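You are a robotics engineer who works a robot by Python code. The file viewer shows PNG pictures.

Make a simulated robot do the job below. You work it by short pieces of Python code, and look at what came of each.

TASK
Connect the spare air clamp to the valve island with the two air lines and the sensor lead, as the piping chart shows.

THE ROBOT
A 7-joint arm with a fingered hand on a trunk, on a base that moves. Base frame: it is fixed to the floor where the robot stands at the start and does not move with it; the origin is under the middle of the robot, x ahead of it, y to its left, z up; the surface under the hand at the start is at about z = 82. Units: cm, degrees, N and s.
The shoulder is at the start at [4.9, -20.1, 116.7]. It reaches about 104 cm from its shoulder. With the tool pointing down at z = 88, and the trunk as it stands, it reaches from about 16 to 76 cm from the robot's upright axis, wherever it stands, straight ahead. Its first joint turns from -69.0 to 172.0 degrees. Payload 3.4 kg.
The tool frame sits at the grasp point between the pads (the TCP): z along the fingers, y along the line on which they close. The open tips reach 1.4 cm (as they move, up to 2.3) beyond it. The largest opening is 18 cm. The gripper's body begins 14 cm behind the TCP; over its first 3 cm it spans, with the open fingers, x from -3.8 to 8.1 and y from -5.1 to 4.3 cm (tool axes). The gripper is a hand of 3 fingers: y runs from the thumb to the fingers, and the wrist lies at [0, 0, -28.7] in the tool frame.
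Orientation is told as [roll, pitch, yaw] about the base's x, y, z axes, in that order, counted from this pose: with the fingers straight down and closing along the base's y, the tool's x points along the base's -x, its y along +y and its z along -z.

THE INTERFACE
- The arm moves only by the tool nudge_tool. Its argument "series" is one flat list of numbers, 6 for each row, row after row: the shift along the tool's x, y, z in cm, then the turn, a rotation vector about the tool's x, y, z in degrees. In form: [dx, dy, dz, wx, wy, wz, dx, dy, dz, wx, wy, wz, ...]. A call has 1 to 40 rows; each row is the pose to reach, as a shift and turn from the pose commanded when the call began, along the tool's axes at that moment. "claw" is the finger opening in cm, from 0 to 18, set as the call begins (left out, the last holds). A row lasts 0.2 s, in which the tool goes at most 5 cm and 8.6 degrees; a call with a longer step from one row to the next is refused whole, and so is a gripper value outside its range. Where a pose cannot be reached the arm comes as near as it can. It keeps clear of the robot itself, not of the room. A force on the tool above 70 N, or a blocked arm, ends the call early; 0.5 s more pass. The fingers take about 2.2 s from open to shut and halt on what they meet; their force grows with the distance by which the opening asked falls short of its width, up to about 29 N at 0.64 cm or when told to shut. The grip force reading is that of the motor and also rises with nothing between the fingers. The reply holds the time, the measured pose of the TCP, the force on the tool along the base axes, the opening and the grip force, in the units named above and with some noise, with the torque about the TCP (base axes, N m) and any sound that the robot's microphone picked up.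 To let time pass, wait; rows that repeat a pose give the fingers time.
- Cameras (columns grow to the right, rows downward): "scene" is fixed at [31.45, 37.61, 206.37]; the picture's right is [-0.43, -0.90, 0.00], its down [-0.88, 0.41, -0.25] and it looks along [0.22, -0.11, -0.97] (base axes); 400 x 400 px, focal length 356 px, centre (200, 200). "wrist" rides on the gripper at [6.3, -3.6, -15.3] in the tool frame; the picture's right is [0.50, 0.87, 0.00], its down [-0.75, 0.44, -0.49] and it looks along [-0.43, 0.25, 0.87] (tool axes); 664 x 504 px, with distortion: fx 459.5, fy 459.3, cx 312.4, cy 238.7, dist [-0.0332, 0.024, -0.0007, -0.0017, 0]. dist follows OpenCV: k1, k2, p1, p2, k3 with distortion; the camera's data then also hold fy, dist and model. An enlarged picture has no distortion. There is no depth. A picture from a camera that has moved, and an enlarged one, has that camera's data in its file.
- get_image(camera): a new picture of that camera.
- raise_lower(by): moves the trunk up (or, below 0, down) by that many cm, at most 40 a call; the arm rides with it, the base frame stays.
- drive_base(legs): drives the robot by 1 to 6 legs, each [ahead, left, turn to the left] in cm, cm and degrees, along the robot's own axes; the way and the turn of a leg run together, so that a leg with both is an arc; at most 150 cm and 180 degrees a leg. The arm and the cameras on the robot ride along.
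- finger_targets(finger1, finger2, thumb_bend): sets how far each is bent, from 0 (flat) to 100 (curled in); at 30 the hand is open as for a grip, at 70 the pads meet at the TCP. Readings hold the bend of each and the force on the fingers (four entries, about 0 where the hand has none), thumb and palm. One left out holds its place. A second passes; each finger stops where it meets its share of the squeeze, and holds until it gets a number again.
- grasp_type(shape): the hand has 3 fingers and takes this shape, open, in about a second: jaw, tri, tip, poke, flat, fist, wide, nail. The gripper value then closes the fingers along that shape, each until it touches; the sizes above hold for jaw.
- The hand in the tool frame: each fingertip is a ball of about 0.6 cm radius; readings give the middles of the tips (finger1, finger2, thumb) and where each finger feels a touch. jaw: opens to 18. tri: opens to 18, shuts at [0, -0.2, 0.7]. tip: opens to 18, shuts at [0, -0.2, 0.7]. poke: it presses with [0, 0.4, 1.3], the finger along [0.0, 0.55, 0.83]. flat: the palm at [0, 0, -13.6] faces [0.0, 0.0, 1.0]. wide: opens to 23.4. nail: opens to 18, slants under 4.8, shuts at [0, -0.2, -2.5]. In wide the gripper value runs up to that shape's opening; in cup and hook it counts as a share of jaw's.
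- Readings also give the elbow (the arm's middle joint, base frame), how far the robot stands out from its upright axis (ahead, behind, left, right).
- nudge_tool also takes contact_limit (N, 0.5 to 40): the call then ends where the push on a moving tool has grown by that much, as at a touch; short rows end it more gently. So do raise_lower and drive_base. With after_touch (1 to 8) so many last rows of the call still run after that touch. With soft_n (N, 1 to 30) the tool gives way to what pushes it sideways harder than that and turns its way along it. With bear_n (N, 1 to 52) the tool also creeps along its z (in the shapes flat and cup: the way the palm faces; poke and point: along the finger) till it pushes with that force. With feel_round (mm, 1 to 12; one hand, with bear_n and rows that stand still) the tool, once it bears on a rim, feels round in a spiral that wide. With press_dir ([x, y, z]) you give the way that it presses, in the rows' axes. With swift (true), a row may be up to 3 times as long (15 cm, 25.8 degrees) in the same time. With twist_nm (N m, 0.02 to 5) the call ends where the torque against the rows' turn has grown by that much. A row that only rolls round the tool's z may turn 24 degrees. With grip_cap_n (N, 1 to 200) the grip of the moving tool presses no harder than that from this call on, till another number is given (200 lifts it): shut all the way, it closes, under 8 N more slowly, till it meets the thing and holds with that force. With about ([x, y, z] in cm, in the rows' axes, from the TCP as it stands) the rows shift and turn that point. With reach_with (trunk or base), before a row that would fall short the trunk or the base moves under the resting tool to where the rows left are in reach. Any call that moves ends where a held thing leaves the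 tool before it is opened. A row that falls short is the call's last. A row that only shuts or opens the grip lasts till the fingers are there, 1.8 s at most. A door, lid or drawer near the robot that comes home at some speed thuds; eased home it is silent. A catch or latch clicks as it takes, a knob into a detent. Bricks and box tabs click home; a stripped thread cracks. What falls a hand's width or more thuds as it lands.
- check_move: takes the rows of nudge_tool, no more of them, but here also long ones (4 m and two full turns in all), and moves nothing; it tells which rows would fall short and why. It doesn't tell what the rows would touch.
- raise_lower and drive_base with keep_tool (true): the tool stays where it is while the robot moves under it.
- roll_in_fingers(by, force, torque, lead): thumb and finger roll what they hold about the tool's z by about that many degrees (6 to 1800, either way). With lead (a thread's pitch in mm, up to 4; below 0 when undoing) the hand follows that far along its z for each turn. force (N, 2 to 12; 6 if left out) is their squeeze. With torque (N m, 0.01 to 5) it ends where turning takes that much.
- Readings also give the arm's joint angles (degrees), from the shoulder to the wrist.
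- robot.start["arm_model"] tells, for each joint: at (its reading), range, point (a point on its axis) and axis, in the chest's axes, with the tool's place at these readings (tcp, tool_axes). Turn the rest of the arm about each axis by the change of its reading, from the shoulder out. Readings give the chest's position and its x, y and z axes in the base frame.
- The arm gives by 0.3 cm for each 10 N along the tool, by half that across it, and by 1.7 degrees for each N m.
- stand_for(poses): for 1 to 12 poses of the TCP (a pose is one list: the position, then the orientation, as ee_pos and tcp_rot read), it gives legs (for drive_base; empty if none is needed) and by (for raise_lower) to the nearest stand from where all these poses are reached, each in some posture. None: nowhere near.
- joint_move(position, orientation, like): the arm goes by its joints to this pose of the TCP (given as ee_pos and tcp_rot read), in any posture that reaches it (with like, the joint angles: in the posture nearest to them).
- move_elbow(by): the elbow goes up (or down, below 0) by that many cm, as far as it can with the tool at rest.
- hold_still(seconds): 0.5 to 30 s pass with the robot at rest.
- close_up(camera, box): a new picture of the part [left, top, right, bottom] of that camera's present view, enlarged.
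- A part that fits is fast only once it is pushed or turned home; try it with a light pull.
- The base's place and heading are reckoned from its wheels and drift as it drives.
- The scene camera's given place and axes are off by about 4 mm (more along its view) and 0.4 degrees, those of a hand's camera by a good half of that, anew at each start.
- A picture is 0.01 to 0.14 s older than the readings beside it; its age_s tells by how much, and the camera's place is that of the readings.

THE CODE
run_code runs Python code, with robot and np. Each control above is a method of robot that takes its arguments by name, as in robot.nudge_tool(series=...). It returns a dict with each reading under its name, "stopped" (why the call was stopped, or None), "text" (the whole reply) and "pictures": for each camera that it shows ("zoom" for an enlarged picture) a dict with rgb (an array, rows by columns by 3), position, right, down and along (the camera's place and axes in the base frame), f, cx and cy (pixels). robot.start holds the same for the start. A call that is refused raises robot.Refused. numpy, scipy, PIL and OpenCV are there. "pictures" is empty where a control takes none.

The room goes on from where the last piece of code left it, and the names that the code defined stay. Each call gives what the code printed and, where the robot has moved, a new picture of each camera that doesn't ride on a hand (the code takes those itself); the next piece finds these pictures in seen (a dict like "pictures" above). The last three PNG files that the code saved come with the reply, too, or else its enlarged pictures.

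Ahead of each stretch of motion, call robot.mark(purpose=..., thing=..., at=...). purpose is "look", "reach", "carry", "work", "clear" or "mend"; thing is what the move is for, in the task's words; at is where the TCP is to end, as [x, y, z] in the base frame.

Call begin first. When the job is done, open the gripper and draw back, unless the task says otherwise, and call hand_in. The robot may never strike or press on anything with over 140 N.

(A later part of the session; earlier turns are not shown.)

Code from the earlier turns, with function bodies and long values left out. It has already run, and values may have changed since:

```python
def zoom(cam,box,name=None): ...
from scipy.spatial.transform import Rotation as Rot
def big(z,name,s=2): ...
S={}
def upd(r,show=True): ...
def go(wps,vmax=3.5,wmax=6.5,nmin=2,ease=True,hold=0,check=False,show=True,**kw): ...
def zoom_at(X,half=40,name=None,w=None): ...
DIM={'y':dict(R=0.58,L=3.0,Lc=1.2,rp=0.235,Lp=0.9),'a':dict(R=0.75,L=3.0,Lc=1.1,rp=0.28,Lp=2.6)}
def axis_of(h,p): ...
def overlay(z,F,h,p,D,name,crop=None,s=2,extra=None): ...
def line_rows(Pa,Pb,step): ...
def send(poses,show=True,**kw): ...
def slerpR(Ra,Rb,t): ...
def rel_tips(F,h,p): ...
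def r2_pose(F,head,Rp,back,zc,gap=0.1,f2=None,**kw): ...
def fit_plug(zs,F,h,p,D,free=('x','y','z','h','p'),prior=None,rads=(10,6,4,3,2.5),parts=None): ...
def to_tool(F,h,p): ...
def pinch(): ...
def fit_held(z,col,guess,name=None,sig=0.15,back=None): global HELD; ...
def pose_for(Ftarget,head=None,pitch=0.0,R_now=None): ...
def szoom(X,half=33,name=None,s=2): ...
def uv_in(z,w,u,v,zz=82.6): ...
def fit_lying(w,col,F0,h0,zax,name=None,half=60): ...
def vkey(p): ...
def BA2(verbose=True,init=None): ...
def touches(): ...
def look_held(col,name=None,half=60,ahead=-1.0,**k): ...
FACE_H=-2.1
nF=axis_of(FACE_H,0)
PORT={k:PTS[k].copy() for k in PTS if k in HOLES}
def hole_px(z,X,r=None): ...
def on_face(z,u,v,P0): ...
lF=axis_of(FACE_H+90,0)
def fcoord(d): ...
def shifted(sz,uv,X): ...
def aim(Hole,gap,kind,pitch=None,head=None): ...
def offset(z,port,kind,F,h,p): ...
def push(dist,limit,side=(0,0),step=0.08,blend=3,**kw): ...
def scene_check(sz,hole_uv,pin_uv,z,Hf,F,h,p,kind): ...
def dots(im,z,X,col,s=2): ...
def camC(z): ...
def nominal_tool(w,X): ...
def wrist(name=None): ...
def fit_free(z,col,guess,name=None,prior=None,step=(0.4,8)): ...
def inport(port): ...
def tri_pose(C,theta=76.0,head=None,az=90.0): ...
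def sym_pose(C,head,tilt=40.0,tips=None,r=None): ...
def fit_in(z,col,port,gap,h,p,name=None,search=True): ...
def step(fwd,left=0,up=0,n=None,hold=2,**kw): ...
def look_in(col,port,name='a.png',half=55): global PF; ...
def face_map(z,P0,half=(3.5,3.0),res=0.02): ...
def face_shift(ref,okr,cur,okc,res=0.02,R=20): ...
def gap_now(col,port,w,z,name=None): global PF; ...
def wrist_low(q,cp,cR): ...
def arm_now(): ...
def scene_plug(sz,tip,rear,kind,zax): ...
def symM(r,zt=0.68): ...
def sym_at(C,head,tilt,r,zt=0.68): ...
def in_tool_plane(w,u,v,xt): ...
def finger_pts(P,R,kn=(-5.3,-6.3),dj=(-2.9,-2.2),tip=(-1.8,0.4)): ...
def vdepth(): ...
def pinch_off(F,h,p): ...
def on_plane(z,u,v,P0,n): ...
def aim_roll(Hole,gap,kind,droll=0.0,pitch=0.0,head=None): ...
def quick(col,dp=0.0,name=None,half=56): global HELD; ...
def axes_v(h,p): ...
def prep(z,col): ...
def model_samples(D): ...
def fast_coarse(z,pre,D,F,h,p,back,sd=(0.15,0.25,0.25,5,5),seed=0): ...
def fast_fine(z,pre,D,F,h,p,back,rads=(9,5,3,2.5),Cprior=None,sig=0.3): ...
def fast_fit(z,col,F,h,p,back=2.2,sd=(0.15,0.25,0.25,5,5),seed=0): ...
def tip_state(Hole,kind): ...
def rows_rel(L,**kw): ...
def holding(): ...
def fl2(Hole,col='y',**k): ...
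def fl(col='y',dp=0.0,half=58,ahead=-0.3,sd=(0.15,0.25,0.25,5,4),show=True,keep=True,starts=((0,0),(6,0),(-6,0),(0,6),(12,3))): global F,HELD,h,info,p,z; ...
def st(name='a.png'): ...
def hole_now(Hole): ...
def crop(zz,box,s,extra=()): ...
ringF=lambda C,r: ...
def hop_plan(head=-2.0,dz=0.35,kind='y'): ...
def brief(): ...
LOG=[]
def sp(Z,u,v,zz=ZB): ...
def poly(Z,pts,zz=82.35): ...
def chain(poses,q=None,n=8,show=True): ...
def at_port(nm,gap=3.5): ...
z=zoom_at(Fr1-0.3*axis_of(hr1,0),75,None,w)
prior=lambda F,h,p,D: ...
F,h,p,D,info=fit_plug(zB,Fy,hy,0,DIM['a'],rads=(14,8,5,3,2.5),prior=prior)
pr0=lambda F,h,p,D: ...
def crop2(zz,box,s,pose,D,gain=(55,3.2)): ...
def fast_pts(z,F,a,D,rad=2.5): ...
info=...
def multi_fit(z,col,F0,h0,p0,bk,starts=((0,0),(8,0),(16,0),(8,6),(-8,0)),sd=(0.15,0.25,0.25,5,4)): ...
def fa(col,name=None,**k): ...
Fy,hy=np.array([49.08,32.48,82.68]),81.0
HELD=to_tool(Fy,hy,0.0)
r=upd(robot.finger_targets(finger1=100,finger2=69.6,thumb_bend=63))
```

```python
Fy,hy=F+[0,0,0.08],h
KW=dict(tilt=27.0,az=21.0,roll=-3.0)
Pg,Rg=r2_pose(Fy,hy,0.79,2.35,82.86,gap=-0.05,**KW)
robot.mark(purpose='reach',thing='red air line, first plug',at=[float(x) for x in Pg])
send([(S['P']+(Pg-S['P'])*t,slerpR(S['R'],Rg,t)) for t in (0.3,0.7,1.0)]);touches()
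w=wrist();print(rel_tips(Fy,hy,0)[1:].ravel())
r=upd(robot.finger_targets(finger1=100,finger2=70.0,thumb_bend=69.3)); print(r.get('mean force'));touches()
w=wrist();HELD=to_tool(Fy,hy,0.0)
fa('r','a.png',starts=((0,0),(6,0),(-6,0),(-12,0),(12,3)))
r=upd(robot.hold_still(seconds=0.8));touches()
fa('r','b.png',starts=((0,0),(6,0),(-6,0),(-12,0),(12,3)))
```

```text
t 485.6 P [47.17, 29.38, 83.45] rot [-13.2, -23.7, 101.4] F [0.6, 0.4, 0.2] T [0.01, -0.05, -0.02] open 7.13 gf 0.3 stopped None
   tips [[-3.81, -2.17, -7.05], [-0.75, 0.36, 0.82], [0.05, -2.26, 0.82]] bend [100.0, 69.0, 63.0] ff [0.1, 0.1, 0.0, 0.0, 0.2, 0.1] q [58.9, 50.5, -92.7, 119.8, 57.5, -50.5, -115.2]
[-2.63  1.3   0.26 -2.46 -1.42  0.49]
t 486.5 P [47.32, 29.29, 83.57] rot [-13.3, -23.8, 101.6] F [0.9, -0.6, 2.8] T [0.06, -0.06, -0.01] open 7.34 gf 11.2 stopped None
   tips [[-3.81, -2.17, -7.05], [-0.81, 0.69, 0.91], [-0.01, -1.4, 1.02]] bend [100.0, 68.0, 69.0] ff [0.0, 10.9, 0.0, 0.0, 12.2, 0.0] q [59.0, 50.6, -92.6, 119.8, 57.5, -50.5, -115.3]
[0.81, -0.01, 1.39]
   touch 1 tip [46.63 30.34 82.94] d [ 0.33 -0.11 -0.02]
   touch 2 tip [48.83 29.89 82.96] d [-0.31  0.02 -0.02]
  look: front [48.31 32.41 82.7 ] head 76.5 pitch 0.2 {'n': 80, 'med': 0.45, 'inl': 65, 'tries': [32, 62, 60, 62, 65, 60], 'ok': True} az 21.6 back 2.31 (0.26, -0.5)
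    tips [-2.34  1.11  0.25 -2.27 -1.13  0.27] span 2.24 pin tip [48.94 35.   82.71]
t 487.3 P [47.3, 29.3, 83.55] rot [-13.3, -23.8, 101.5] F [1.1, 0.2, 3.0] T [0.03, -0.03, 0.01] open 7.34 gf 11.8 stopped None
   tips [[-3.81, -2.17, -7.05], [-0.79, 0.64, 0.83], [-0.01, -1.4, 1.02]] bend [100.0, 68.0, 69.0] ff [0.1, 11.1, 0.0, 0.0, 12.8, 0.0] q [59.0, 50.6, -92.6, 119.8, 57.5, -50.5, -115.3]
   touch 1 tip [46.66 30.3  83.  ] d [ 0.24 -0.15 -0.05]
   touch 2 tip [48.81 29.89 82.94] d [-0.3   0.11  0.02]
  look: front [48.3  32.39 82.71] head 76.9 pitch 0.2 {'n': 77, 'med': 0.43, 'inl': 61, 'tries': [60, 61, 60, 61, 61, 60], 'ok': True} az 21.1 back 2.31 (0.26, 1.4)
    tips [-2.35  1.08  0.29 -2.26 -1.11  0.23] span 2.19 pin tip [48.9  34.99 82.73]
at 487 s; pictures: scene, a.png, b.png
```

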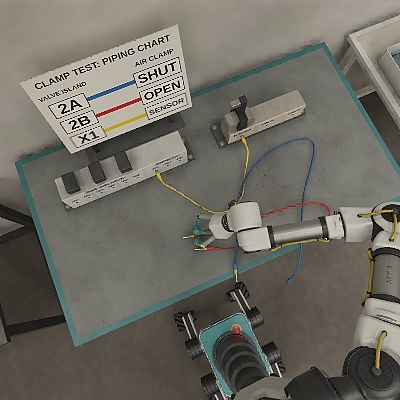

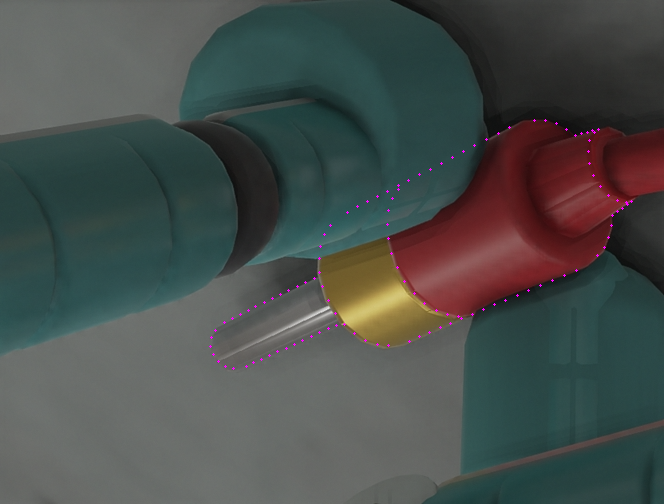

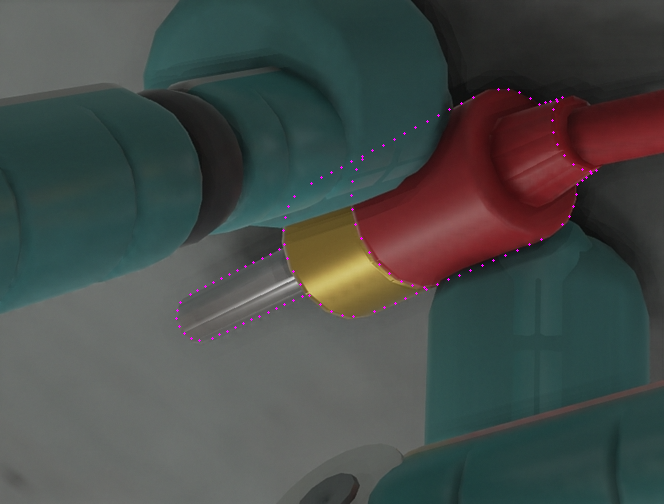

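```python
ST=((0,0),(7,0),(-7,0),(-14,2),(14,2),(0,6),(-22,0),(22,0))
def fa2(Hole,col,**k):
    k.setdefault('starts',ST);ok=fl(col,half=68,ahead=0.5,**k);LOG.append((z,F,h,p));d=tip_state(Hole,'a');print('  gap/left/up',d);return ok,d
def heard(r): return [l for l in r['text'].split('\n') if 'heard' in l]
def run(poses,**kw):
    r=send(poses,show=False,**kw);print('  t',r['time_s'],'F',r['ft_force'],r.get('mean force'),'ff',r['finger forces'][1],r['finger forces'][4],'tips',r['fingertips'][1:],(r['stopped'] or '')[:40],heard(r));return r
def air_in(Hole,col):
    """from about 1 cm in front of the port: look, aim, enter. Returns (depth, hole)"""
    ok,d=fa2(Hole,col)
    if not(ok and holding()): return None,Hole
    if d[0]>0.55:
        try:
            Hn=on_face(z,*hole_px(z,Hole),Hole);e=fcoord(Hn-Hole);print('  hole seen',Hn)
            if np.hypot(*e[1:])<0.45: Hole=Hn
        except Exception as ex: print(ex)
        d=tip_state(Hole,'a')
    for it in range(2):
        if not(np.hypot(*d[1:])>(0.35,0.5)[it] or abs(h-FACE_H)>(4,6)[it] or abs(p)>(4,6)[it]): break
        Pt,Rt=aim(Hole,0.55,'a',pitch=0.0);ang=np.degrees(Rot.from_matrix(S['R'].T@Rt).magnitude());n=max(2,int(np.ceil(ang/6.5)))
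        run([(S['P']+(Pt-S['P'])*t,slerpR(S['R'],Rt,t)) for t in np.arange(1,n+1)/n]);ok,d=fa2(Hole,col)
        if not(ok and holding()): return None,Hole
    for attempt in range(2):
        robot.mark(purpose='work',thing=THING,at=[float(x) for x in S['P']+(d[0]+2.97)*nF])
        r=run([aim(Hole+[0,0,0.02*max(0,-g)],g,'a',pitch=0.0) for g in (0.28,0.0,-0.25,-0.5,-0.8,-1.1,-1.45,-1.8)],contact_limit=9)
        ok,d=fa2(Hole,col,sd=(0.3,0.25,0.25,5,5))
        if not holding() or not ok: return None,Hole
        if d[0]<-0.55 or attempt==1: return -d[0],Hole
        o=np.array(z['position']);c=F+2.67*axis_of(h,p);X=o+(c-o)*(((Hole-o)@nF-0.22)/((c-o)@nF));e=fcoord(Hole-X);print('  on the face, hole at',e)
        run([(S['P']-0.3*nF,S['R']),(S['P']-0.55*nF,S['R'])]);Hole=Hole+(e[1]-d[1])*lF+np.array([0,0,e[2]-d[2]]);ok,d=fa2(Hole,col)
        if not holding() or not ok: return None,Hole
def air_home(Hole,col,depth,fmax=15.0):
    f=max(0,-np.array(S['r']['ft_force'])@nF);rem=2.97-depth;P0,R0=S['P'].copy(),S['R'].copy()
    n=int(np.ceil((rem+1.3)/0.25));r=run([(P0+0.25*i*nF+[0,0,0.1*i/n],R0) for i in range(1,n+1)],contact_limit=max(2.0,fmax-f))
    ok,d=fa2(Hole,col,sd=(0.3,0.25,0.25,5,5));return r,d
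def show_log(n=3):
    for i,(zz,F_,h_,p_) in enumerate(LOG[-n:]): overlay(zz,F_,h_,p_,DIM['a'],'abc'[i]+'.png',s=1)
fa('r');P0=S['P'].copy()
r=run([(P0-[0,0,dz],S['R']) for dz in (0.15,0.28,0.3,0.3,0.3,0.3,0.3)]);touches()
fa('r','a.png')
Hole=PORT['OPEN']-[0,0,0.06]
Pt,Rt=aim(Hole,1.1,'a',pitch=0.0);Pt=Pt+[0,0,0.15]
wps=[pose_for(np.array(q),head=hd,pitch=0.0) for q,hd in (([49.3,31.8,86.0],73),([57.5,22,92.0],48),([64.5,5,93.0],12),([66.8,-10.5,91.0],-6))]+[(Pt,Rt)]
go(wps,vmax=4.3,wmax=7,check=True)
```

```text
look: front [48.3 32.4 82.7] head 76.8 pitch 0.3 {'n': 76, 'med': 0.36, 'inl': 59, 'tries': [57, 57, 58, 59, 59, 58], 'ok': True} az 21.2 back 2.32 (0.27, 1.4)
    tips [-2.37  1.07  0.3  -2.27 -1.12  0.24] span 2.19 pin tip [48.9  35.   82.72]
  t 488.8 F [0.6, -0.4, 6.1] [0.54, -0.1, 5.86] ff 11.8 13.0 tips [[-0.79, 0.64, 0.83], [-0.01, -1.4, 1.02]]  []
   touch 1 tip [46.84 30.37 82.91] d [ 0.24 -0.14 -0.1 ]
   touch 2 tip [48.99 29.97 82.85] d [-0.31 -0.   -0.03]
  look: front [48.28 32.34 82.6 ] head 76.8 pitch 0.4 {'n': 78, 'med': 0.42, 'inl': 64, 'tries': [62, 61, 61, 61, 59, 64], 'ok': True} az 21.3 back 2.35 (0.26, 1.4)
    tips [-2.4   1.03  0.29 -2.3  -1.16  0.24] span 2.19 pin tip [48.89 34.94 82.62]
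18 every row is in reach
fingertips at the last pose, as now bent (base frame): [[65.7, -9.1, 96.7], [65.7, -7.9, 87.9], [65.8, -10.2, 87.9]]
at 489 s; pictures: scene, a.png
```

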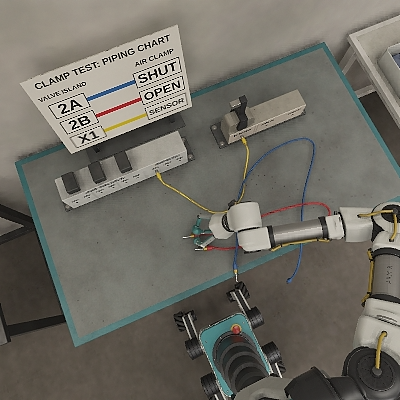

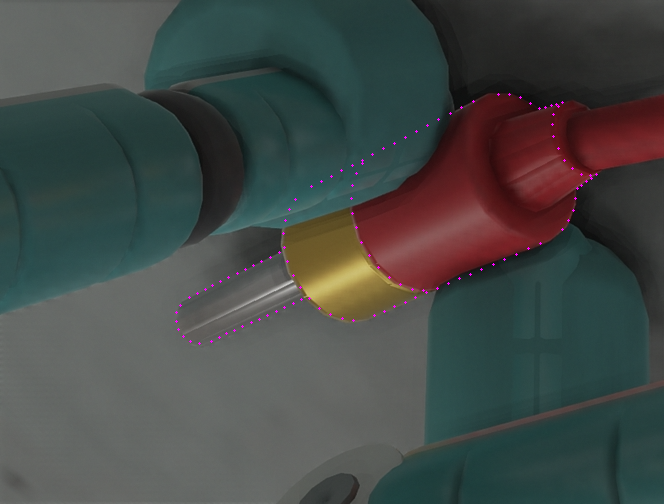

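```python
P0=S['P'].copy()
r=run([(P0-[0,0,dz],S['R']) for dz in (0.2,0.4,0.5,0.5,0.5,0.5,0.5,0.5)]);touches()
fa('r','a.png')
```

```text
t 490.5 F [-0.6, -2.3, 13.5] [-0.56, -2.05, 13.7] ff 22.4 12.3 tips [[-0.84, 0.66, 0.76], [-0.04, -1.45, 0.98]]  []
   touch 1 tip [46.69 30.24 82.76] d [ 0.08  0.04 -0.42]
   touch 2 tip [48.93 29.85 82.69] d [-0.33 -0.07  0.13]
  look: front [48.38 32.35 82.61] head 75.8 pitch 0.4 {'n': 82, 'med': 0.39, 'inl': 73, 'tries': [73], 'ok': True} az 22.5 back 2.35 (0.18, 1.9)
    tips [-2.43  1.05  0.21 -2.27 -1.21  0.14] span 2.27 pin tip [49.03 34.94 82.63]
at 491 s; pictures: scene, a.png
```

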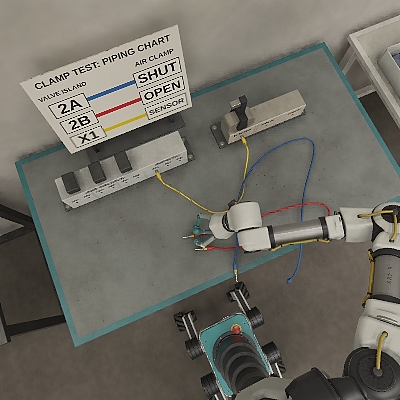

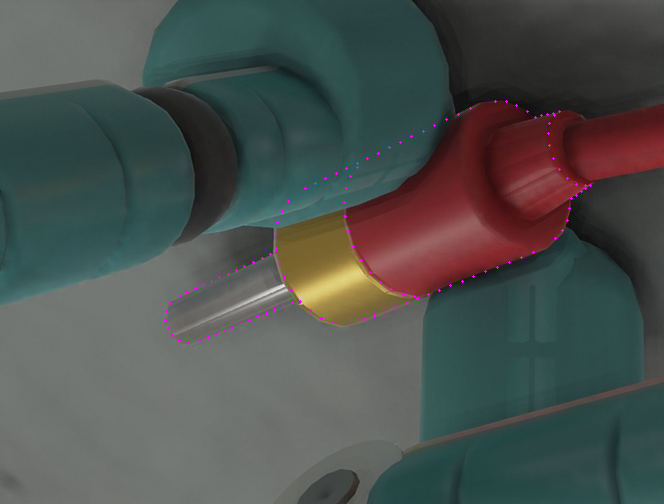

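```python
LOG=[];THING='red air line plug into OPEN';Hole=PORT['OPEN']-[0,0,0.06]
fa('r')
Pt,Rt=aim(Hole,1.15,'a',pitch=0.0);Pt=Pt+[0,0,0.42]
wps=[pose_for(np.array(q),head=hd,pitch=0.0) for q,hd in (([48.9,32.0,86.0],74),([57.5,22,92.3],48),([64.5,5,93.3],12),([66.8,-10.5,91.3],-6))]+[(Pt,Rt)]
robot.mark(purpose='carry',thing='red air line, first plug to OPEN',at=[float(x) for x in Pt])
go(wps,vmax=4.3,wmax=7)
dep,Hole=air_in(Hole,'r')
print('depth',dep)
if dep is not None and dep>0.55: r,d=air_home(Hole,'r',dep)
show_log()
```

```text
look: front [48.38 32.32 82.65] head 75.9 pitch 0.4 {'n': 83, 'med': 0.47, 'inl': 70, 'tries': [70], 'ok': True} az 22.4 back 2.33 (0.15, 1.9)
    tips [-2.41  1.07  0.18 -2.25 -1.19  0.11] span 2.27 pin tip [49.04 34.91 82.67]
t 492.8 P [56.6, 17.08, 92.84] rot [-13.1, -23.6, 66.2] F [0.7, 0.2, 0.3] T [-0.01, 0.01, 0.0] open 7.16 gf 0.1 stopped stopped in row 10: the held thing left the tool; the commanded pose is now the measured one
   tips [[-3.81, -2.17, -7.05], [-0.94, -1.26, 0.68], [0.01, -0.54, 0.62]] bend [100.0, 71.0, 71.0] ff [0.0, 0.0, 0.0, 0.0, 0.0, 0.1] q [62.8, 59.7, -82.7, 121.2, 56.3, -59.2, -87.6]
  look: front [59.03 19.06 91.61] head 47.1 pitch -6.8 {'n': 13, 'med': 0.07, 'inl': 13, 'tries': [7, 13, 4, 5, 8, 2, 10, 8, 5], 'ok': False} az 22.4 back 2.27 (-0.12, 124.1)
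  gap/left/up [ 12.35 -29.91  -3.52]
depth None
at 493 s; pictures: scene, a.png
```

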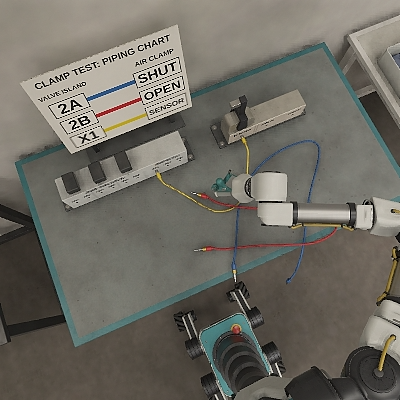

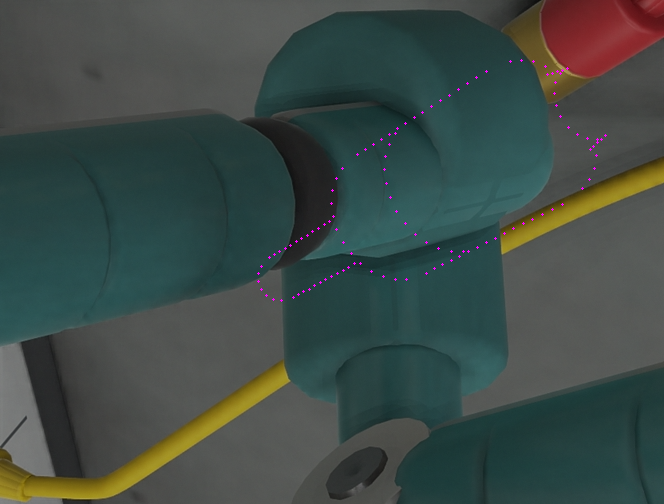

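```python
w=wrist('b.png')
s2=zoom('scene',[170,160,250,240]);big(s2,'a.png',2)
print(S['r']['text'])
```

```text
time_s: 492.8
ee_pos: [56.6, 17.08, 92.84]
tcp_rot: [-13.1, -23.6, 66.2]
ft_force: [0.7, 0.2, 0.3]
ft_torque: [-0.01, 0.01, 0.0]
opening: 7.16
gripper_force: 0.1
shape: fingers
bend: [100.0, 71.0, 71.0]
finger forces: [0.0, 0.0, 0.0, 0.0, 0.0, 0.1]
fingertips: [[-3.81, -2.17, -7.05], [-0.94, -1.26, 0.68], [0.01, -0.54, 0.62]]
joint angles: [62.8, 59.7, -82.7, 121.2, 56.3, -59.2, -87.6]
elbow: [20.56, -16.4, 122.71]
joints allow a turn about the tool's z of: [340.0, -90.0]
trunk travel left (down, up): [-43.3, 11.0]
robot x, y, heading: [-1.48, 35.22, -0.4]
stands out: [61.2, 25.5, 25.7, 59.5]
chest position: [-0.57, 34.66, 132.71]
chest axes: [[0.9999, -0.0053, -0.0097], [0.0053, 1.0, 0.0045], [0.0097, -0.0046, 0.9999]]
heard: thud
stopped in row 10: the held thing left the tool; the commanded pose is now the measured one
at 494 s; pictures: b.png, a.png
```

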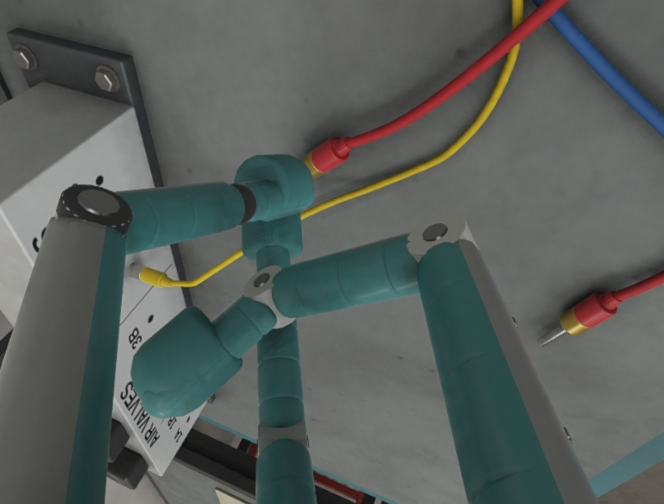

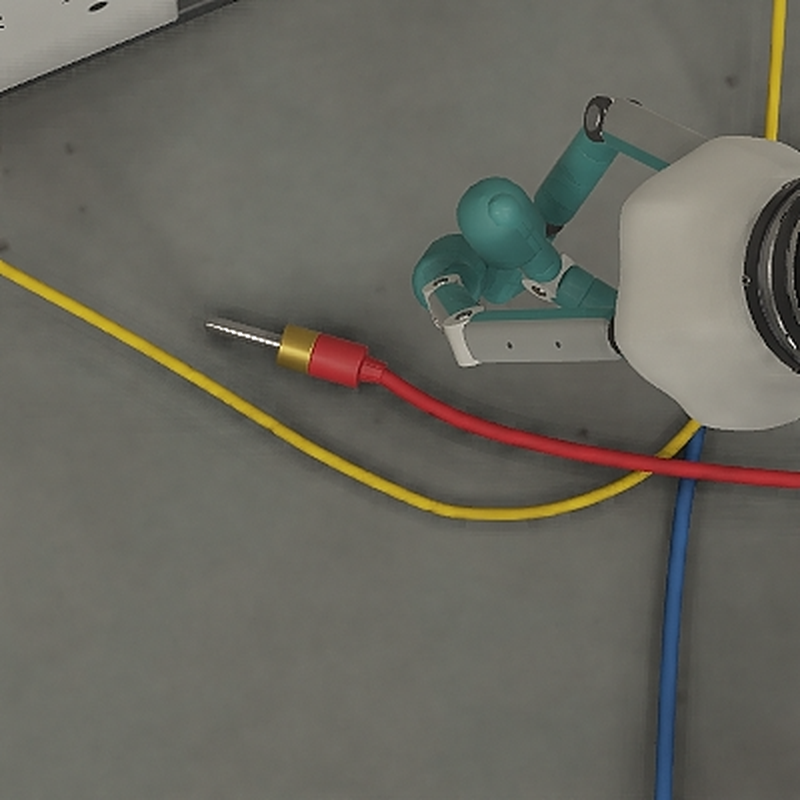

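```python
fr,re_,tp=sp(s2,281,343),sp(s2,364,368),sp(s2,207,322);hy=np.degrees(np.arctan2(*(tp-re_)[[1,0]]));Fy=fr+[-0.15,0.15,-0.1];print(Fy,hy)
KW=dict(tilt=26.0,az=21.0,roll=-1.0)
Pg,Rg=r2_pose(Fy,hy,0.79,2.3,82.9,gap=0.1,f2=(-0.72,0.4,0.78),**KW)
robot.mark(purpose='mend',thing='red air line, first plug',at=[float(x) for x in Pg])
r=upd(robot.finger_targets(finger1=100,finger2=69.5,thumb_bend=60.5))
go([(Pg+[0,0,1.9],Rg)],vmax=2.5,wmax=6,grip_cap_n=16)
def lying(col,Fy,hy,name='a.png',starts=ST):
    global z,F,h,p,info
    w=wrist();z=zoom_at(Fy,72,None,w)
    F,h,p,info=multi_fit(z,col,Fy,hy,-1.0,1.5,starts,sd=(0.35,0.35,0.2,4,2));print('lying',F,round(h,1),round(p,1),info,'tips',rel_tips(F,h,p)[1:].ravel())
    if name: overlay(z,F,h,p,DIM['a'],name,s=1)
    return F.copy(),h,info['inl']>60
Fy,hy,ok=lying('r',Fy,hy)
```

```text
[61.1  23.59 82.75] 47.846921568629476
t 495.4 P [56.55, 17.13, 92.82] rot [-13.0, -23.7, 66.5] F [0.5, 0.4, -0.1] T [0.02, -0.04, -0.02] open 7.13 gf 0.0 stopped None
   tips [[-3.81, -2.17, -7.05], [-0.78, 0.49, 0.81], [-0.1, -2.8, 0.8]] bend [100.0, 69.0, 61.0] ff [0.0, 0.0, 0.0, 0.1, 0.1, 0.1] q [62.8, 59.7, -82.8, 121.2, 56.5, -59.1, -87.9]
t 497.2 P [58.23, 21.95, 85.27] rot [-11.0, -23.7, 71.0] F [-0.2, -0.1, 0.2] T [0.02, 0.01, 0.03] open 7.13 gf 0.1 stopped None
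   tips [[-3.81, -2.17, -7.05], [-0.78, 0.49, 0.81], [-0.07, -2.95, 0.85]] bend [100.0, 69.0, 60.0] ff [0.0, 0.1, 0.0, 0.1, 0.1, 0.1] q [58.9, 50.2, -85.5, 109.9, 55.3, -53.8, -94.0]
lying [60.88 23.43 82.73] 47.0 -5.1 {'n': 105, 'med': 0.26, 'inl': 101, 'tries': [101]} tips [-2.15  1.51  1.75 -1.62 -1.95  2.08]
at 497 s; pictures: scene, a.png
```

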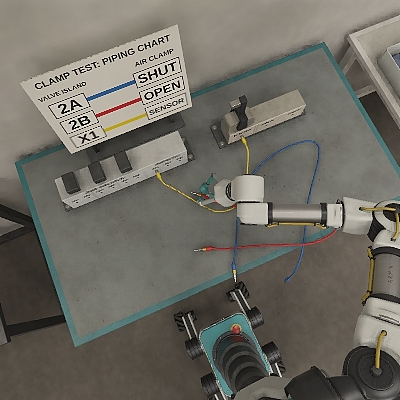

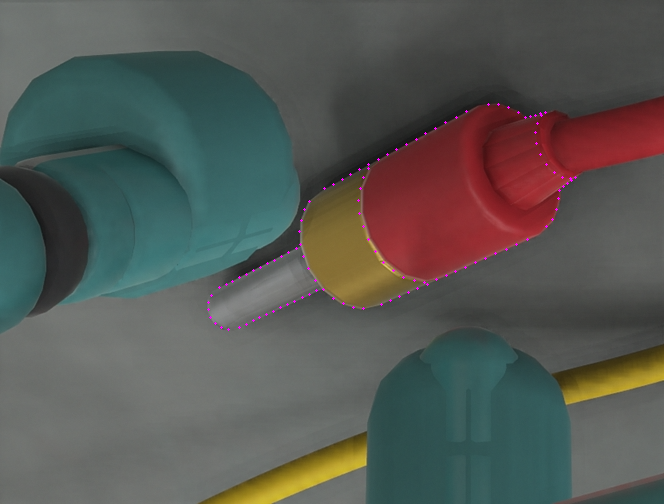

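```python
def pinch_target(F,h,p,back=2.4,dz=0.08,gap=-0.02,**kw):
    return r2_pose(F,h,0.79,back,F[2]-back*np.sin(np.radians(p))+dz,gap=gap,**kw)
KW=dict(tilt=26.0,az=21.0,roll=-1.0)
Pg,Rg=pinch_target(F,h,p,**KW)
robot.mark(purpose='reach',thing='red air line, first plug',at=[float(x) for x in Pg])
L=line_rows(S['P'],Pg,0.4)
run([(q+0.1*axis_of(hy+90,0)*np.sin(np.pi*(i+1)/len(L)),slerpR(S['R'],Rg,(i+1)/len(L))) for i,q in enumerate(L)],contact_limit=2.0);touches()
w=wrist();HELD=to_tool(F,h,p);fa('r','a.png')
```

```text
t 498.7 F [-0.5, 0.4, 0.4] None ff 0.1 0.1 tips [[-0.78, 0.49, 0.81], [-0.07, -2.95, 0.85]]  []
  look: front [61.03 23.26 82.67] head 46.9 pitch -4.5 {'n': 105, 'med': 0.36, 'inl': 96, 'tries': [31, 96], 'ok': True} az 21.2 back 2.13 (0.2, -5.3)
    tips [-2.39  1.49  0.06 -1.87 -1.97  0.39] span 3.51 pin tip [62.85 25.2  82.46]
at 499 s; pictures: scene, a.png
```

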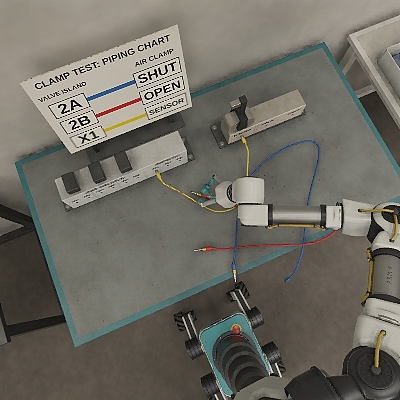

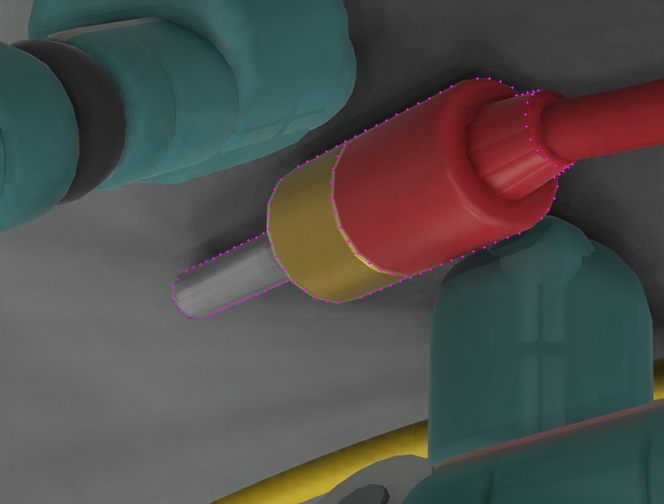

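```python
r=upd(robot.finger_targets(finger1=100,finger2=70.4,thumb_bend=69.5)); print(r.get('mean force'));touches()
fa('r','a.png',starts=ST)
robot.mark(purpose='carry',thing='red air line, first plug to OPEN',at=[66.0,-8.5,88.3])
if holding() and S['r']['ft_force'][2]<3.0:
    rows_rel([(0,0,0.15),(0,0,0.35),(0,0,0.55),(0,0,0.6)]);touches();fa('r','b.png',starts=ST);print(HELD)
    rows_rel([(0,0,0)]*4);touches();fa('r','c.png',starts=ST);print(HELD)
```

```text
t 499.9 P [58.06, 21.48, 83.49] rot [-11.0, -23.8, 70.5] F [1.2, 0.6, -0.1] T [0.01, 0.0, 0.02] open 7.18 gf 8.5 stopped None
   tips [[-3.81, -2.17, -7.05], [-0.65, 0.86, 0.84], [0.03, -1.26, 0.77]] bend [100.0, 68.0, 67.0] ff [0.1, 9.0, 0.0, 0.0, 8.9, 0.0] q [57.3, 50.0, -85.8, 108.6, 53.8, -52.2, -93.7]
[0.15, -0.03, -0.09]
   touch 1 tip [57.75 22.64 82.85] d [ 0.3  -0.19  0.02]
   touch 2 tip [59.42 21.19 83.01] d [-0.2   0.26 -0.11]
  look: front [60.42 23.51 82.63] head 45.2 pitch -2.3 {'n': 79, 'med': 0.48, 'inl': 67, 'tries': [17, 61, 58, 60, 67], 'ok': True} az 23.1 back 2.31 (0.17, -4.3)
    tips [-2.38  1.11  0.09 -2.23 -1.11  0.26] span 2.23 pin tip [62.3  25.4  82.52]
  t 501.1 F [-0.2, 0.6, -0.5] None ff 9.2 9.0 tips [[-0.65, 0.86, 0.84], [0.03, -1.26, 0.77]] None []
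   touch 1 tip [57.92 22.66 83.66] d [ 0.28 -0.19 -0.01]
   touch 2 tip [59.59 21.21 83.82] d [-0.18  0.33 -0.08]
  look: front [60.41 23.54 83.27] head 44.4 pitch -2.2 {'n': 77, 'med': 0.23, 'inl': 71, 'tries': [71], 'ok': True} az 24.0 back 2.35 (0.26, -4.2)
    tips [-2.44  1.1   0.18 -2.26 -1.12  0.34] span 2.23 pin tip [62.31 25.4  83.17]
(array([-2.09, -0.98,  2.14]), array([-0.81, -0.36,  0.47]))
  t 501.9 F [-0.1, -0.2, -0.2] [0.31, -0.27, -0.16] ff 9.4 9.1 tips [[-0.65, 0.86, 0.84], [0.03, -1.26, 0.77]] None []
   touch 1 tip [57.92 22.65 83.66] d [ 0.31 -0.22 -0.07]
   touch 2 tip [59.59 21.2  83.82] d [-0.13  0.25 -0.09]
  look: front [60.41 23.53 83.27] head 44.4 pitch -2.1 {'n': 76, 'med': 0.43, 'inl': 71, 'tries': [71], 'ok': True} az 24.0 back 2.36 (0.27, -4.2)
    tips [-2.44  1.09  0.19 -2.27 -1.12  0.35] span 2.23 pin tip [62.32 25.4  83.17]
(array([-2.1 , -0.98,  2.15]), array([-0.81, -0.36,  0.47]))
at 502 s; pictures: scene, a.png, b.png, c.png
```

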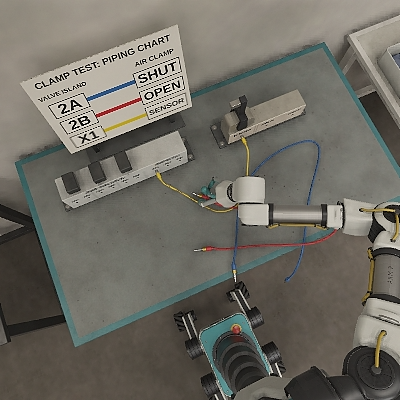

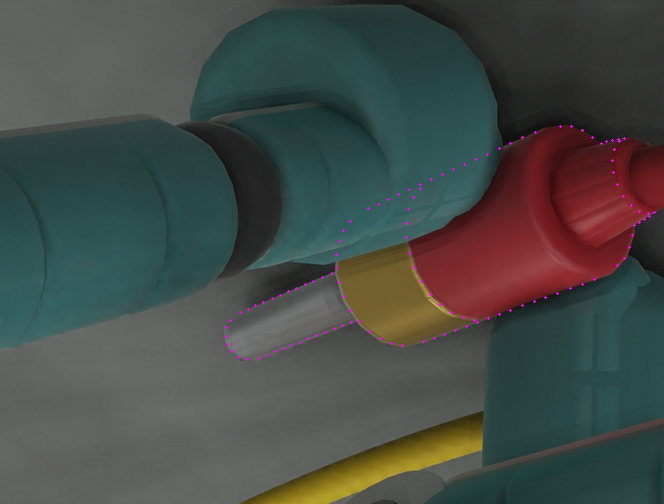

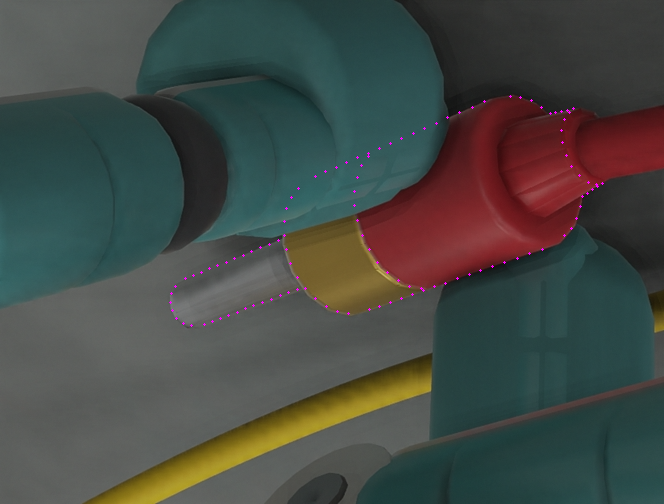

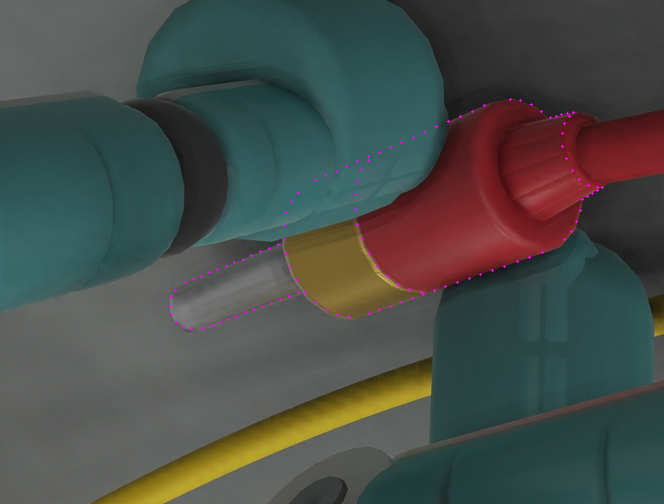

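```python
LOG=[];Hole=PORT['OPEN']-[0,0,0.06]
fa('r')
Pt,Rt=aim(Hole,1.15,'a',pitch=0.0)
wps=[pose_for(np.array(q),head=hd,pitch=pp) for q,hd,pp in (([60.8,20.5,85.8],39,-2),([61,10,88.5],20,-1),([61.3,-2,89.2],3,0),([63.2,-9.8,88.5],-3,0))]+[(Pt,Rt)]
robot.mark(purpose='carry',thing='red air line, first plug to OPEN',at=[float(x) for x in Pt])
go(wps,vmax=3.3,wmax=5.5)
dep,Hole=air_in(Hole,'r')
print('depth',dep)
if dep is not None and dep>0.55: r,d=air_home(Hole,'r',dep)
show_log()
```

```text
look: front [60.41 23.53 83.27] head 44.4 pitch -2.1 {'n': 76, 'med': 0.43, 'inl': 70, 'tries': [70], 'ok': True} az 24.0 back 2.35 (0.27, -4.2)
    tips [-2.44  1.09  0.19 -2.26 -1.12  0.35] span 2.23 pin tip [62.32 25.4  83.17]
t 505.3 P [65.24, -9.02, 88.49] rot [-11.9, -25.6, 24.7] F [0.1, 0.3, -1.0] T [-0.01, 0.03, 0.03] open 7.17 gf 8.7 stopped None
   tips [[-3.81, -2.17, -7.05], [-0.74, 0.93, 0.89], [0.03, -1.26, 0.77]] bend [100.0, 68.0, 67.0] ff [0.0, 9.1, 0.0, 0.0, 8.9, 0.0] q [57.5, 65.0, -78.2, 96.6, 54.2, -51.4, -70.5]
  look: front [68.4  -9.12 87.73] head -3.3 pitch 3.3 {'n': 73, 'med': 0.35, 'inl': 70, 'tries': [70], 'ok': True} az 25.4 back 2.39 (0.36, -4.3)
  gap/left/up [ 1.02 -0.02 -0.11]
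  hole seen [72.38 -9.37 87.87]
  t 507.9 F [-5.5, -0.1, -0.6] None ff 10.1 9.4 tips [[-0.66, 0.98, 0.81], [0.04, -1.2, 0.69]]  []
  look: front [70.68 -9.48 87.87] head -0.9 pitch -1.1 {'n': 66, 'med': 0.21, 'inl': 60, 'tries': [53, 60, 60, 58, 42, 58, 42, 54, 55], 'ok': True} az 23.9 back 2.24 (0.39, -5.3)
  gap/left/up [-1.28  0.11  0.05]
depth 1.2764134823905204
  t 511.0 F [-0.3, 1.0, 1.7] None ff 2.2 0.0 tips [[-0.47, 0.3, 0.72], [-0.08, -0.95, 0.82]] stopped in row 12: the held thing left t []
  look: front [ 73.64 -10.12  88.81] head -12.4 pitch 3.8 {'n': 19, 'med': 0.42, 'inl': 14, 'tries': [13, 12, 12, 13, 14, 12, 10, 13, 10], 'ok': False} az 23.9 back 2.17 (0.33, 2.9)
  gap/left/up [-4.21  1.18 -1.12]
at 511 s; pictures: scene, a.png, b.png, c.png
```

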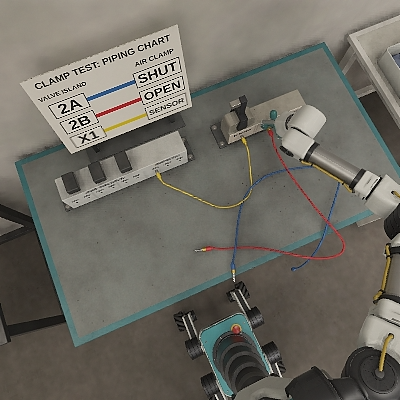

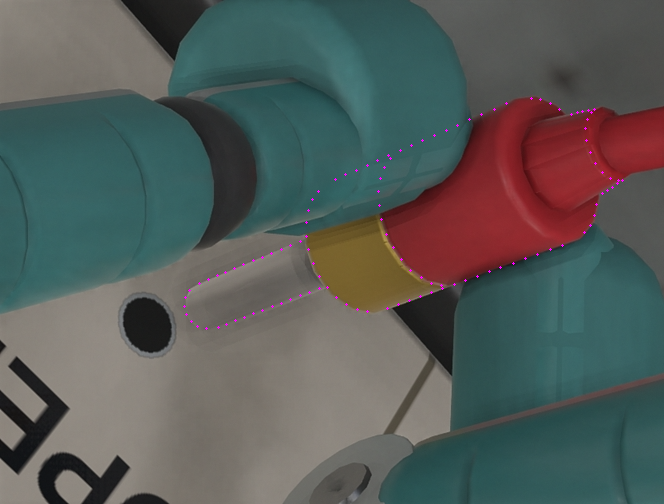

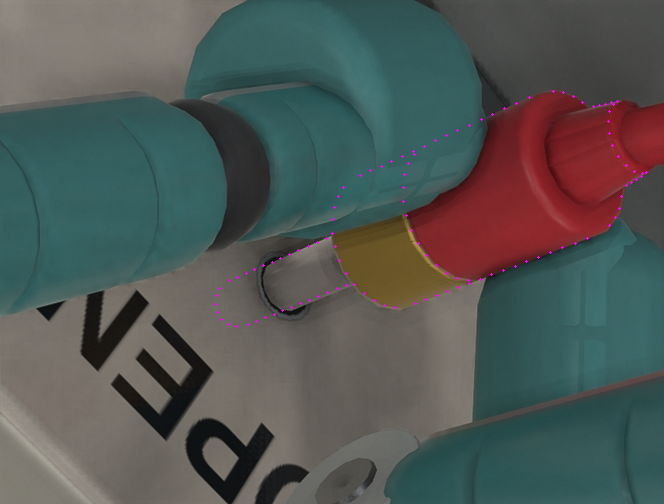

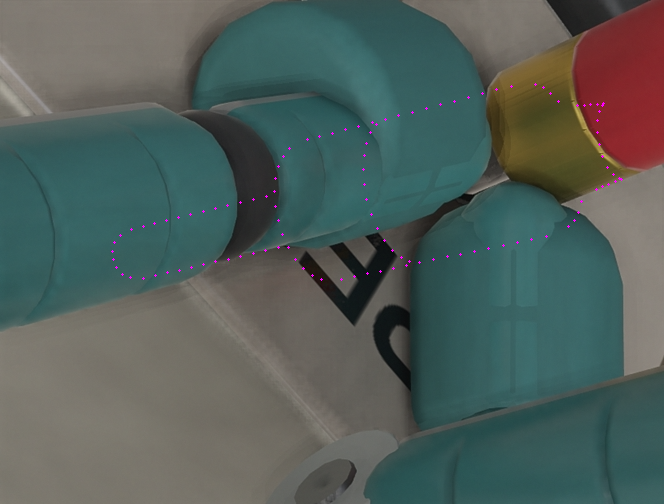

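```python
w=wrist()
robot.mark(purpose='clear',thing='red air line plug in OPEN',at=[float(x) for x in S['P']+[-2.2,0,3.0]])
go([(S['P']+[-0.25,0,1.0],S['R']),(S['P']+[-2.2,0,3.0],S['R'])],vmax=1.3,grip_cap_n=13)
r=upd(robot.finger_targets(finger1=100,finger2=62,thumb_bend=61))
PORT['OPEN']=np.array([72.38,-9.37,87.87])
w=wrist('b.png');z=zoom_at(PORT['OPEN']-2.5*nF,65,None,w)
F,h,p,info=multi_fit(z,'r',PORT['OPEN']-1.6*nF,FACE_H,2.0,1.5,ST,sd=(0.4,0.3,0.3,4,4));print(fcoord(F-PORT['OPEN']),h,p,info)
overlay(z,F,h,p,DIM['a'],'a.png',s=1)
s2=zoom('scene',[170,110,370,310]);big(s2,'c.png',2)
```

```text
t 512.9 P [68.58, -9.36, 92.47] rot [-10.4, -22.7, 25.1] F [1.1, -0.2, -0.7] T [0.0, 0.02, -0.02] open 7.24 gf 0.1 stopped None
   tips [[-3.81, -2.17, -7.05], [-0.48, 0.66, 0.85], [-0.08, -0.95, 0.82]] bend [100.0, 69.0, 69.0] ff [0.0, 0.0, 0.0, 0.0, 0.0, 0.0] q [63.9, 60.5, -75.9, 89.6, 63.2, -59.3, -79.9]
t 514.1 P [68.6, -9.36, 92.47] rot [-10.4, -22.7, 25.1] F [0.0, 0.2, -0.6] T [-0.01, 0.02, 0.0] open 7.08 gf 0.0 stopped None
   tips [[-3.81, -2.17, -7.05], [-1.96, 1.2, 0.84], [-0.04, -2.72, 0.82]] bend [100.0, 62.0, 61.0] ff [0.1, 0.0, 0.1, 0.1, 0.0, 0.0] q [63.9, 60.5, -75.9, 89.6, 63.2, -59.3, -79.9]
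[-0.95 -0.04 -0.05] -2.346964230375246 1.9983264201956312 {'n': 90, 'med': 0.38, 'inl': 82, 'tries': [42, 82]}
at 514 s; pictures: scene, b.png, a.png, c.png
```

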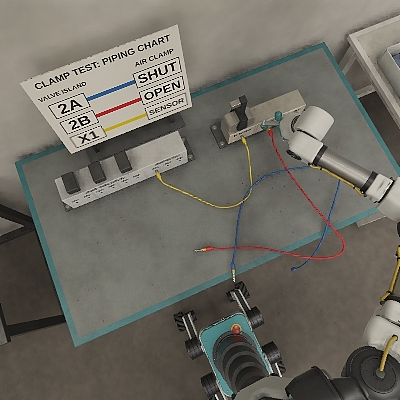

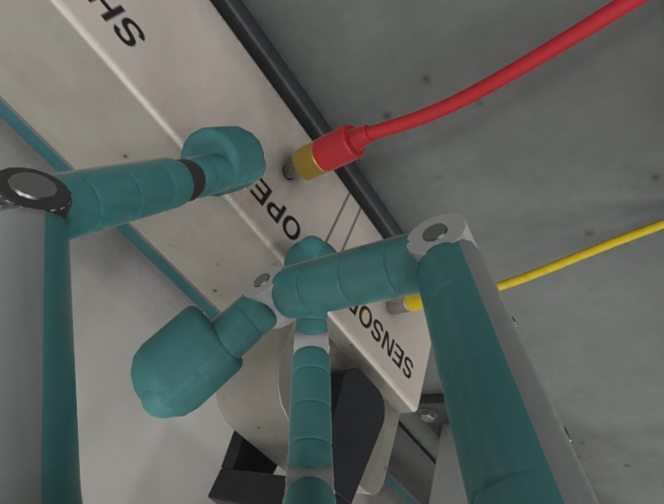

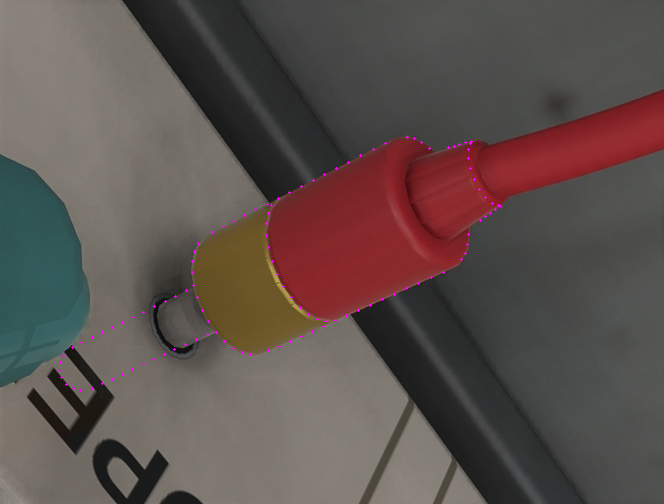

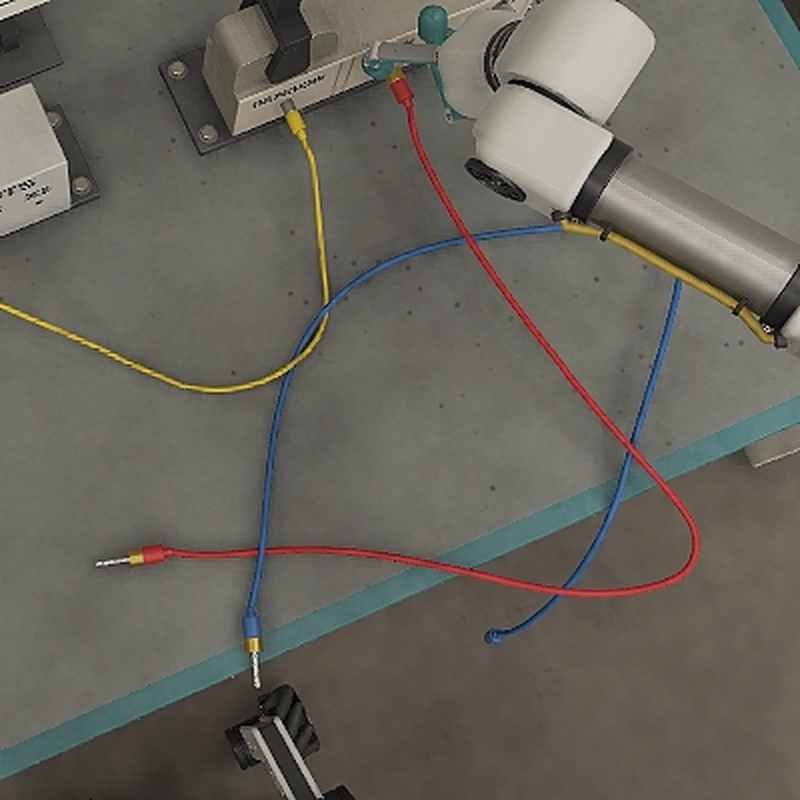

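```python
PF=(F.copy(),h,p);C=F-3.75*axis_of(h,p)
Pt,Rt=tri_pose(C,73.0,az=92.0);ug=np.array([0,0,1.])
Pa=Pt+3.0*ug-0.8*nF
chain([(Pa,Rt),(Pt,Rt)],n=14)
wps=[(0.5*(S['P']+Pa)+[-1.2,0,1.3],slerpR(S['R'],Rt,0.5)),(Pa,Rt),(Pt+0.9*ug-0.45*nF,Rt),(Pt,Rt)]
r=go(wps,vmax=1.1,wmax=7,check=True)
if 'every row' in r['text']:
    robot.mark(purpose='reach',thing='red air line plug in OPEN',at=[float(x) for x in Pt])
    go(wps[:2],vmax=1.6,wmax=7,claw=3.6);print(wrist_low(*arm_now()))
    w=wrist('a.png')
```

```text
[66. -9. 91.] [ 11.  61. -42.  84. -62. -20. -53.] 0.0 elbow [  7. -18. 113.] (np.float64(88.6), array([ 37., -12.,  94.]))
[67. -9. 88.] [ 17.  59. -49.  78. -71. -20. -42.] 0.0 elbow [  9. -17. 112.] (np.float64(86.5), array([ 38., -13.,  92.]))
18 every row is in reach
fingertips at the last pose, as now bent (base frame): [[61.0, -5.0, 92.0], [67.4, -7.2, 86.6], [68.5, -9.1, 90.4]]
t 518.1 P [66.01, -9.1, 90.89] rot [-73.1, 2.0, 88.7] F [-0.2, 0.3, 0.1] T [-0.02, 0.04, 0.02] open 3.46 gf 0.1 stopped None
   tips [[2.16, 1.22, 0.74], [-1.96, 1.2, 0.84], [-0.04, -2.52, 0.8]] bend [62.0, 62.0, 62.0] ff [0.0, 0.1, 0.1, 0.0, 0.0, 0.0] q [30.1, 68.0, -70.3, 85.4, -61.7, -28.8, -40.6]
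(np.float64(89.7), array([ 37., -13.,  96.]))
at 518 s; pictures: scene, a.png
```

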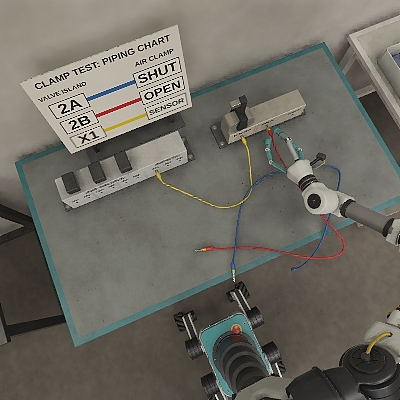

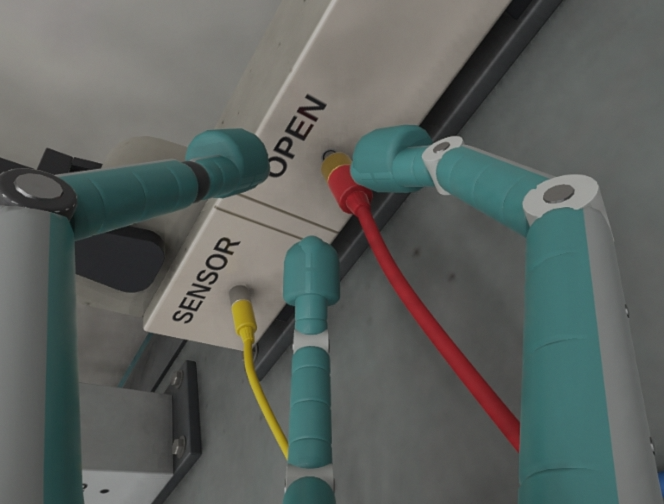

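```python
go([(Pt+0.9*ug-0.45*nF,Rt),(Pt,Rt)],vmax=1.0,wmax=5,claw=2.6)
def look_port(col,port,PF,name='a.png'):
    global z,F,h,p,info
    w=wrist();z=zoom_at(PF[0]-1.5*nF,62,None,w);P0=PORT[port]
    def prior(F,h,p,D):
        a=axis_of(h,p);d=P0-F;return list((d-(d@a)*a)/0.12)+[((F-PF[0])@nF)/0.15]
    F,h,p,_,info=fit_plug(z,*PF,DIM['a'],rads=(14,9,6,4,3,2.5),prior=prior,parts=['sidep','sidem','band','front','rearB','rear2','relp','relm'])
    T=rel_tips(F,h,p);print('plug',fcoord(F-P0),'yaw %.1f pitch %.1f'%(h-FACE_H,p),info['n'],info['med'],'tips centre',T.mean(0),T[:,0])
    if name: overlay(z,F,h,p,DIM['a'],name,s=1)
    return T.mean(0)
cen=look_port('r','OPEN',PF);print(wrist_low(*arm_now()))
```

```text
t 519.6 P [67.0, -9.16, 88.09] rot [-73.1, 1.8, 88.2] F [-0.1, -0.2, -0.2] T [0.02, -0.02, -0.01] open 2.51 gf 0.0 stopped None
   tips [[1.68, 0.98, 0.76], [-1.61, 0.85, 0.72], [-0.01, -1.91, 0.68]] bend [64.0, 65.0, 65.0] ff [0.0, 0.0, 0.0, 0.0, 0.0, 0.1] q [31.3, 64.3, -72.0, 79.4, -66.2, -28.7, -35.9]
plug [-0.76 -0.01 -0.11] yaw -1.0 pitch 2.2 69 0.31 tips centre [-3.82 -0.14  0.17] [-4.07 -4.15 -3.25]
(np.float64(87.4), array([ 38., -13.,  93.]))
at 520 s; pictures: scene, a.png
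```

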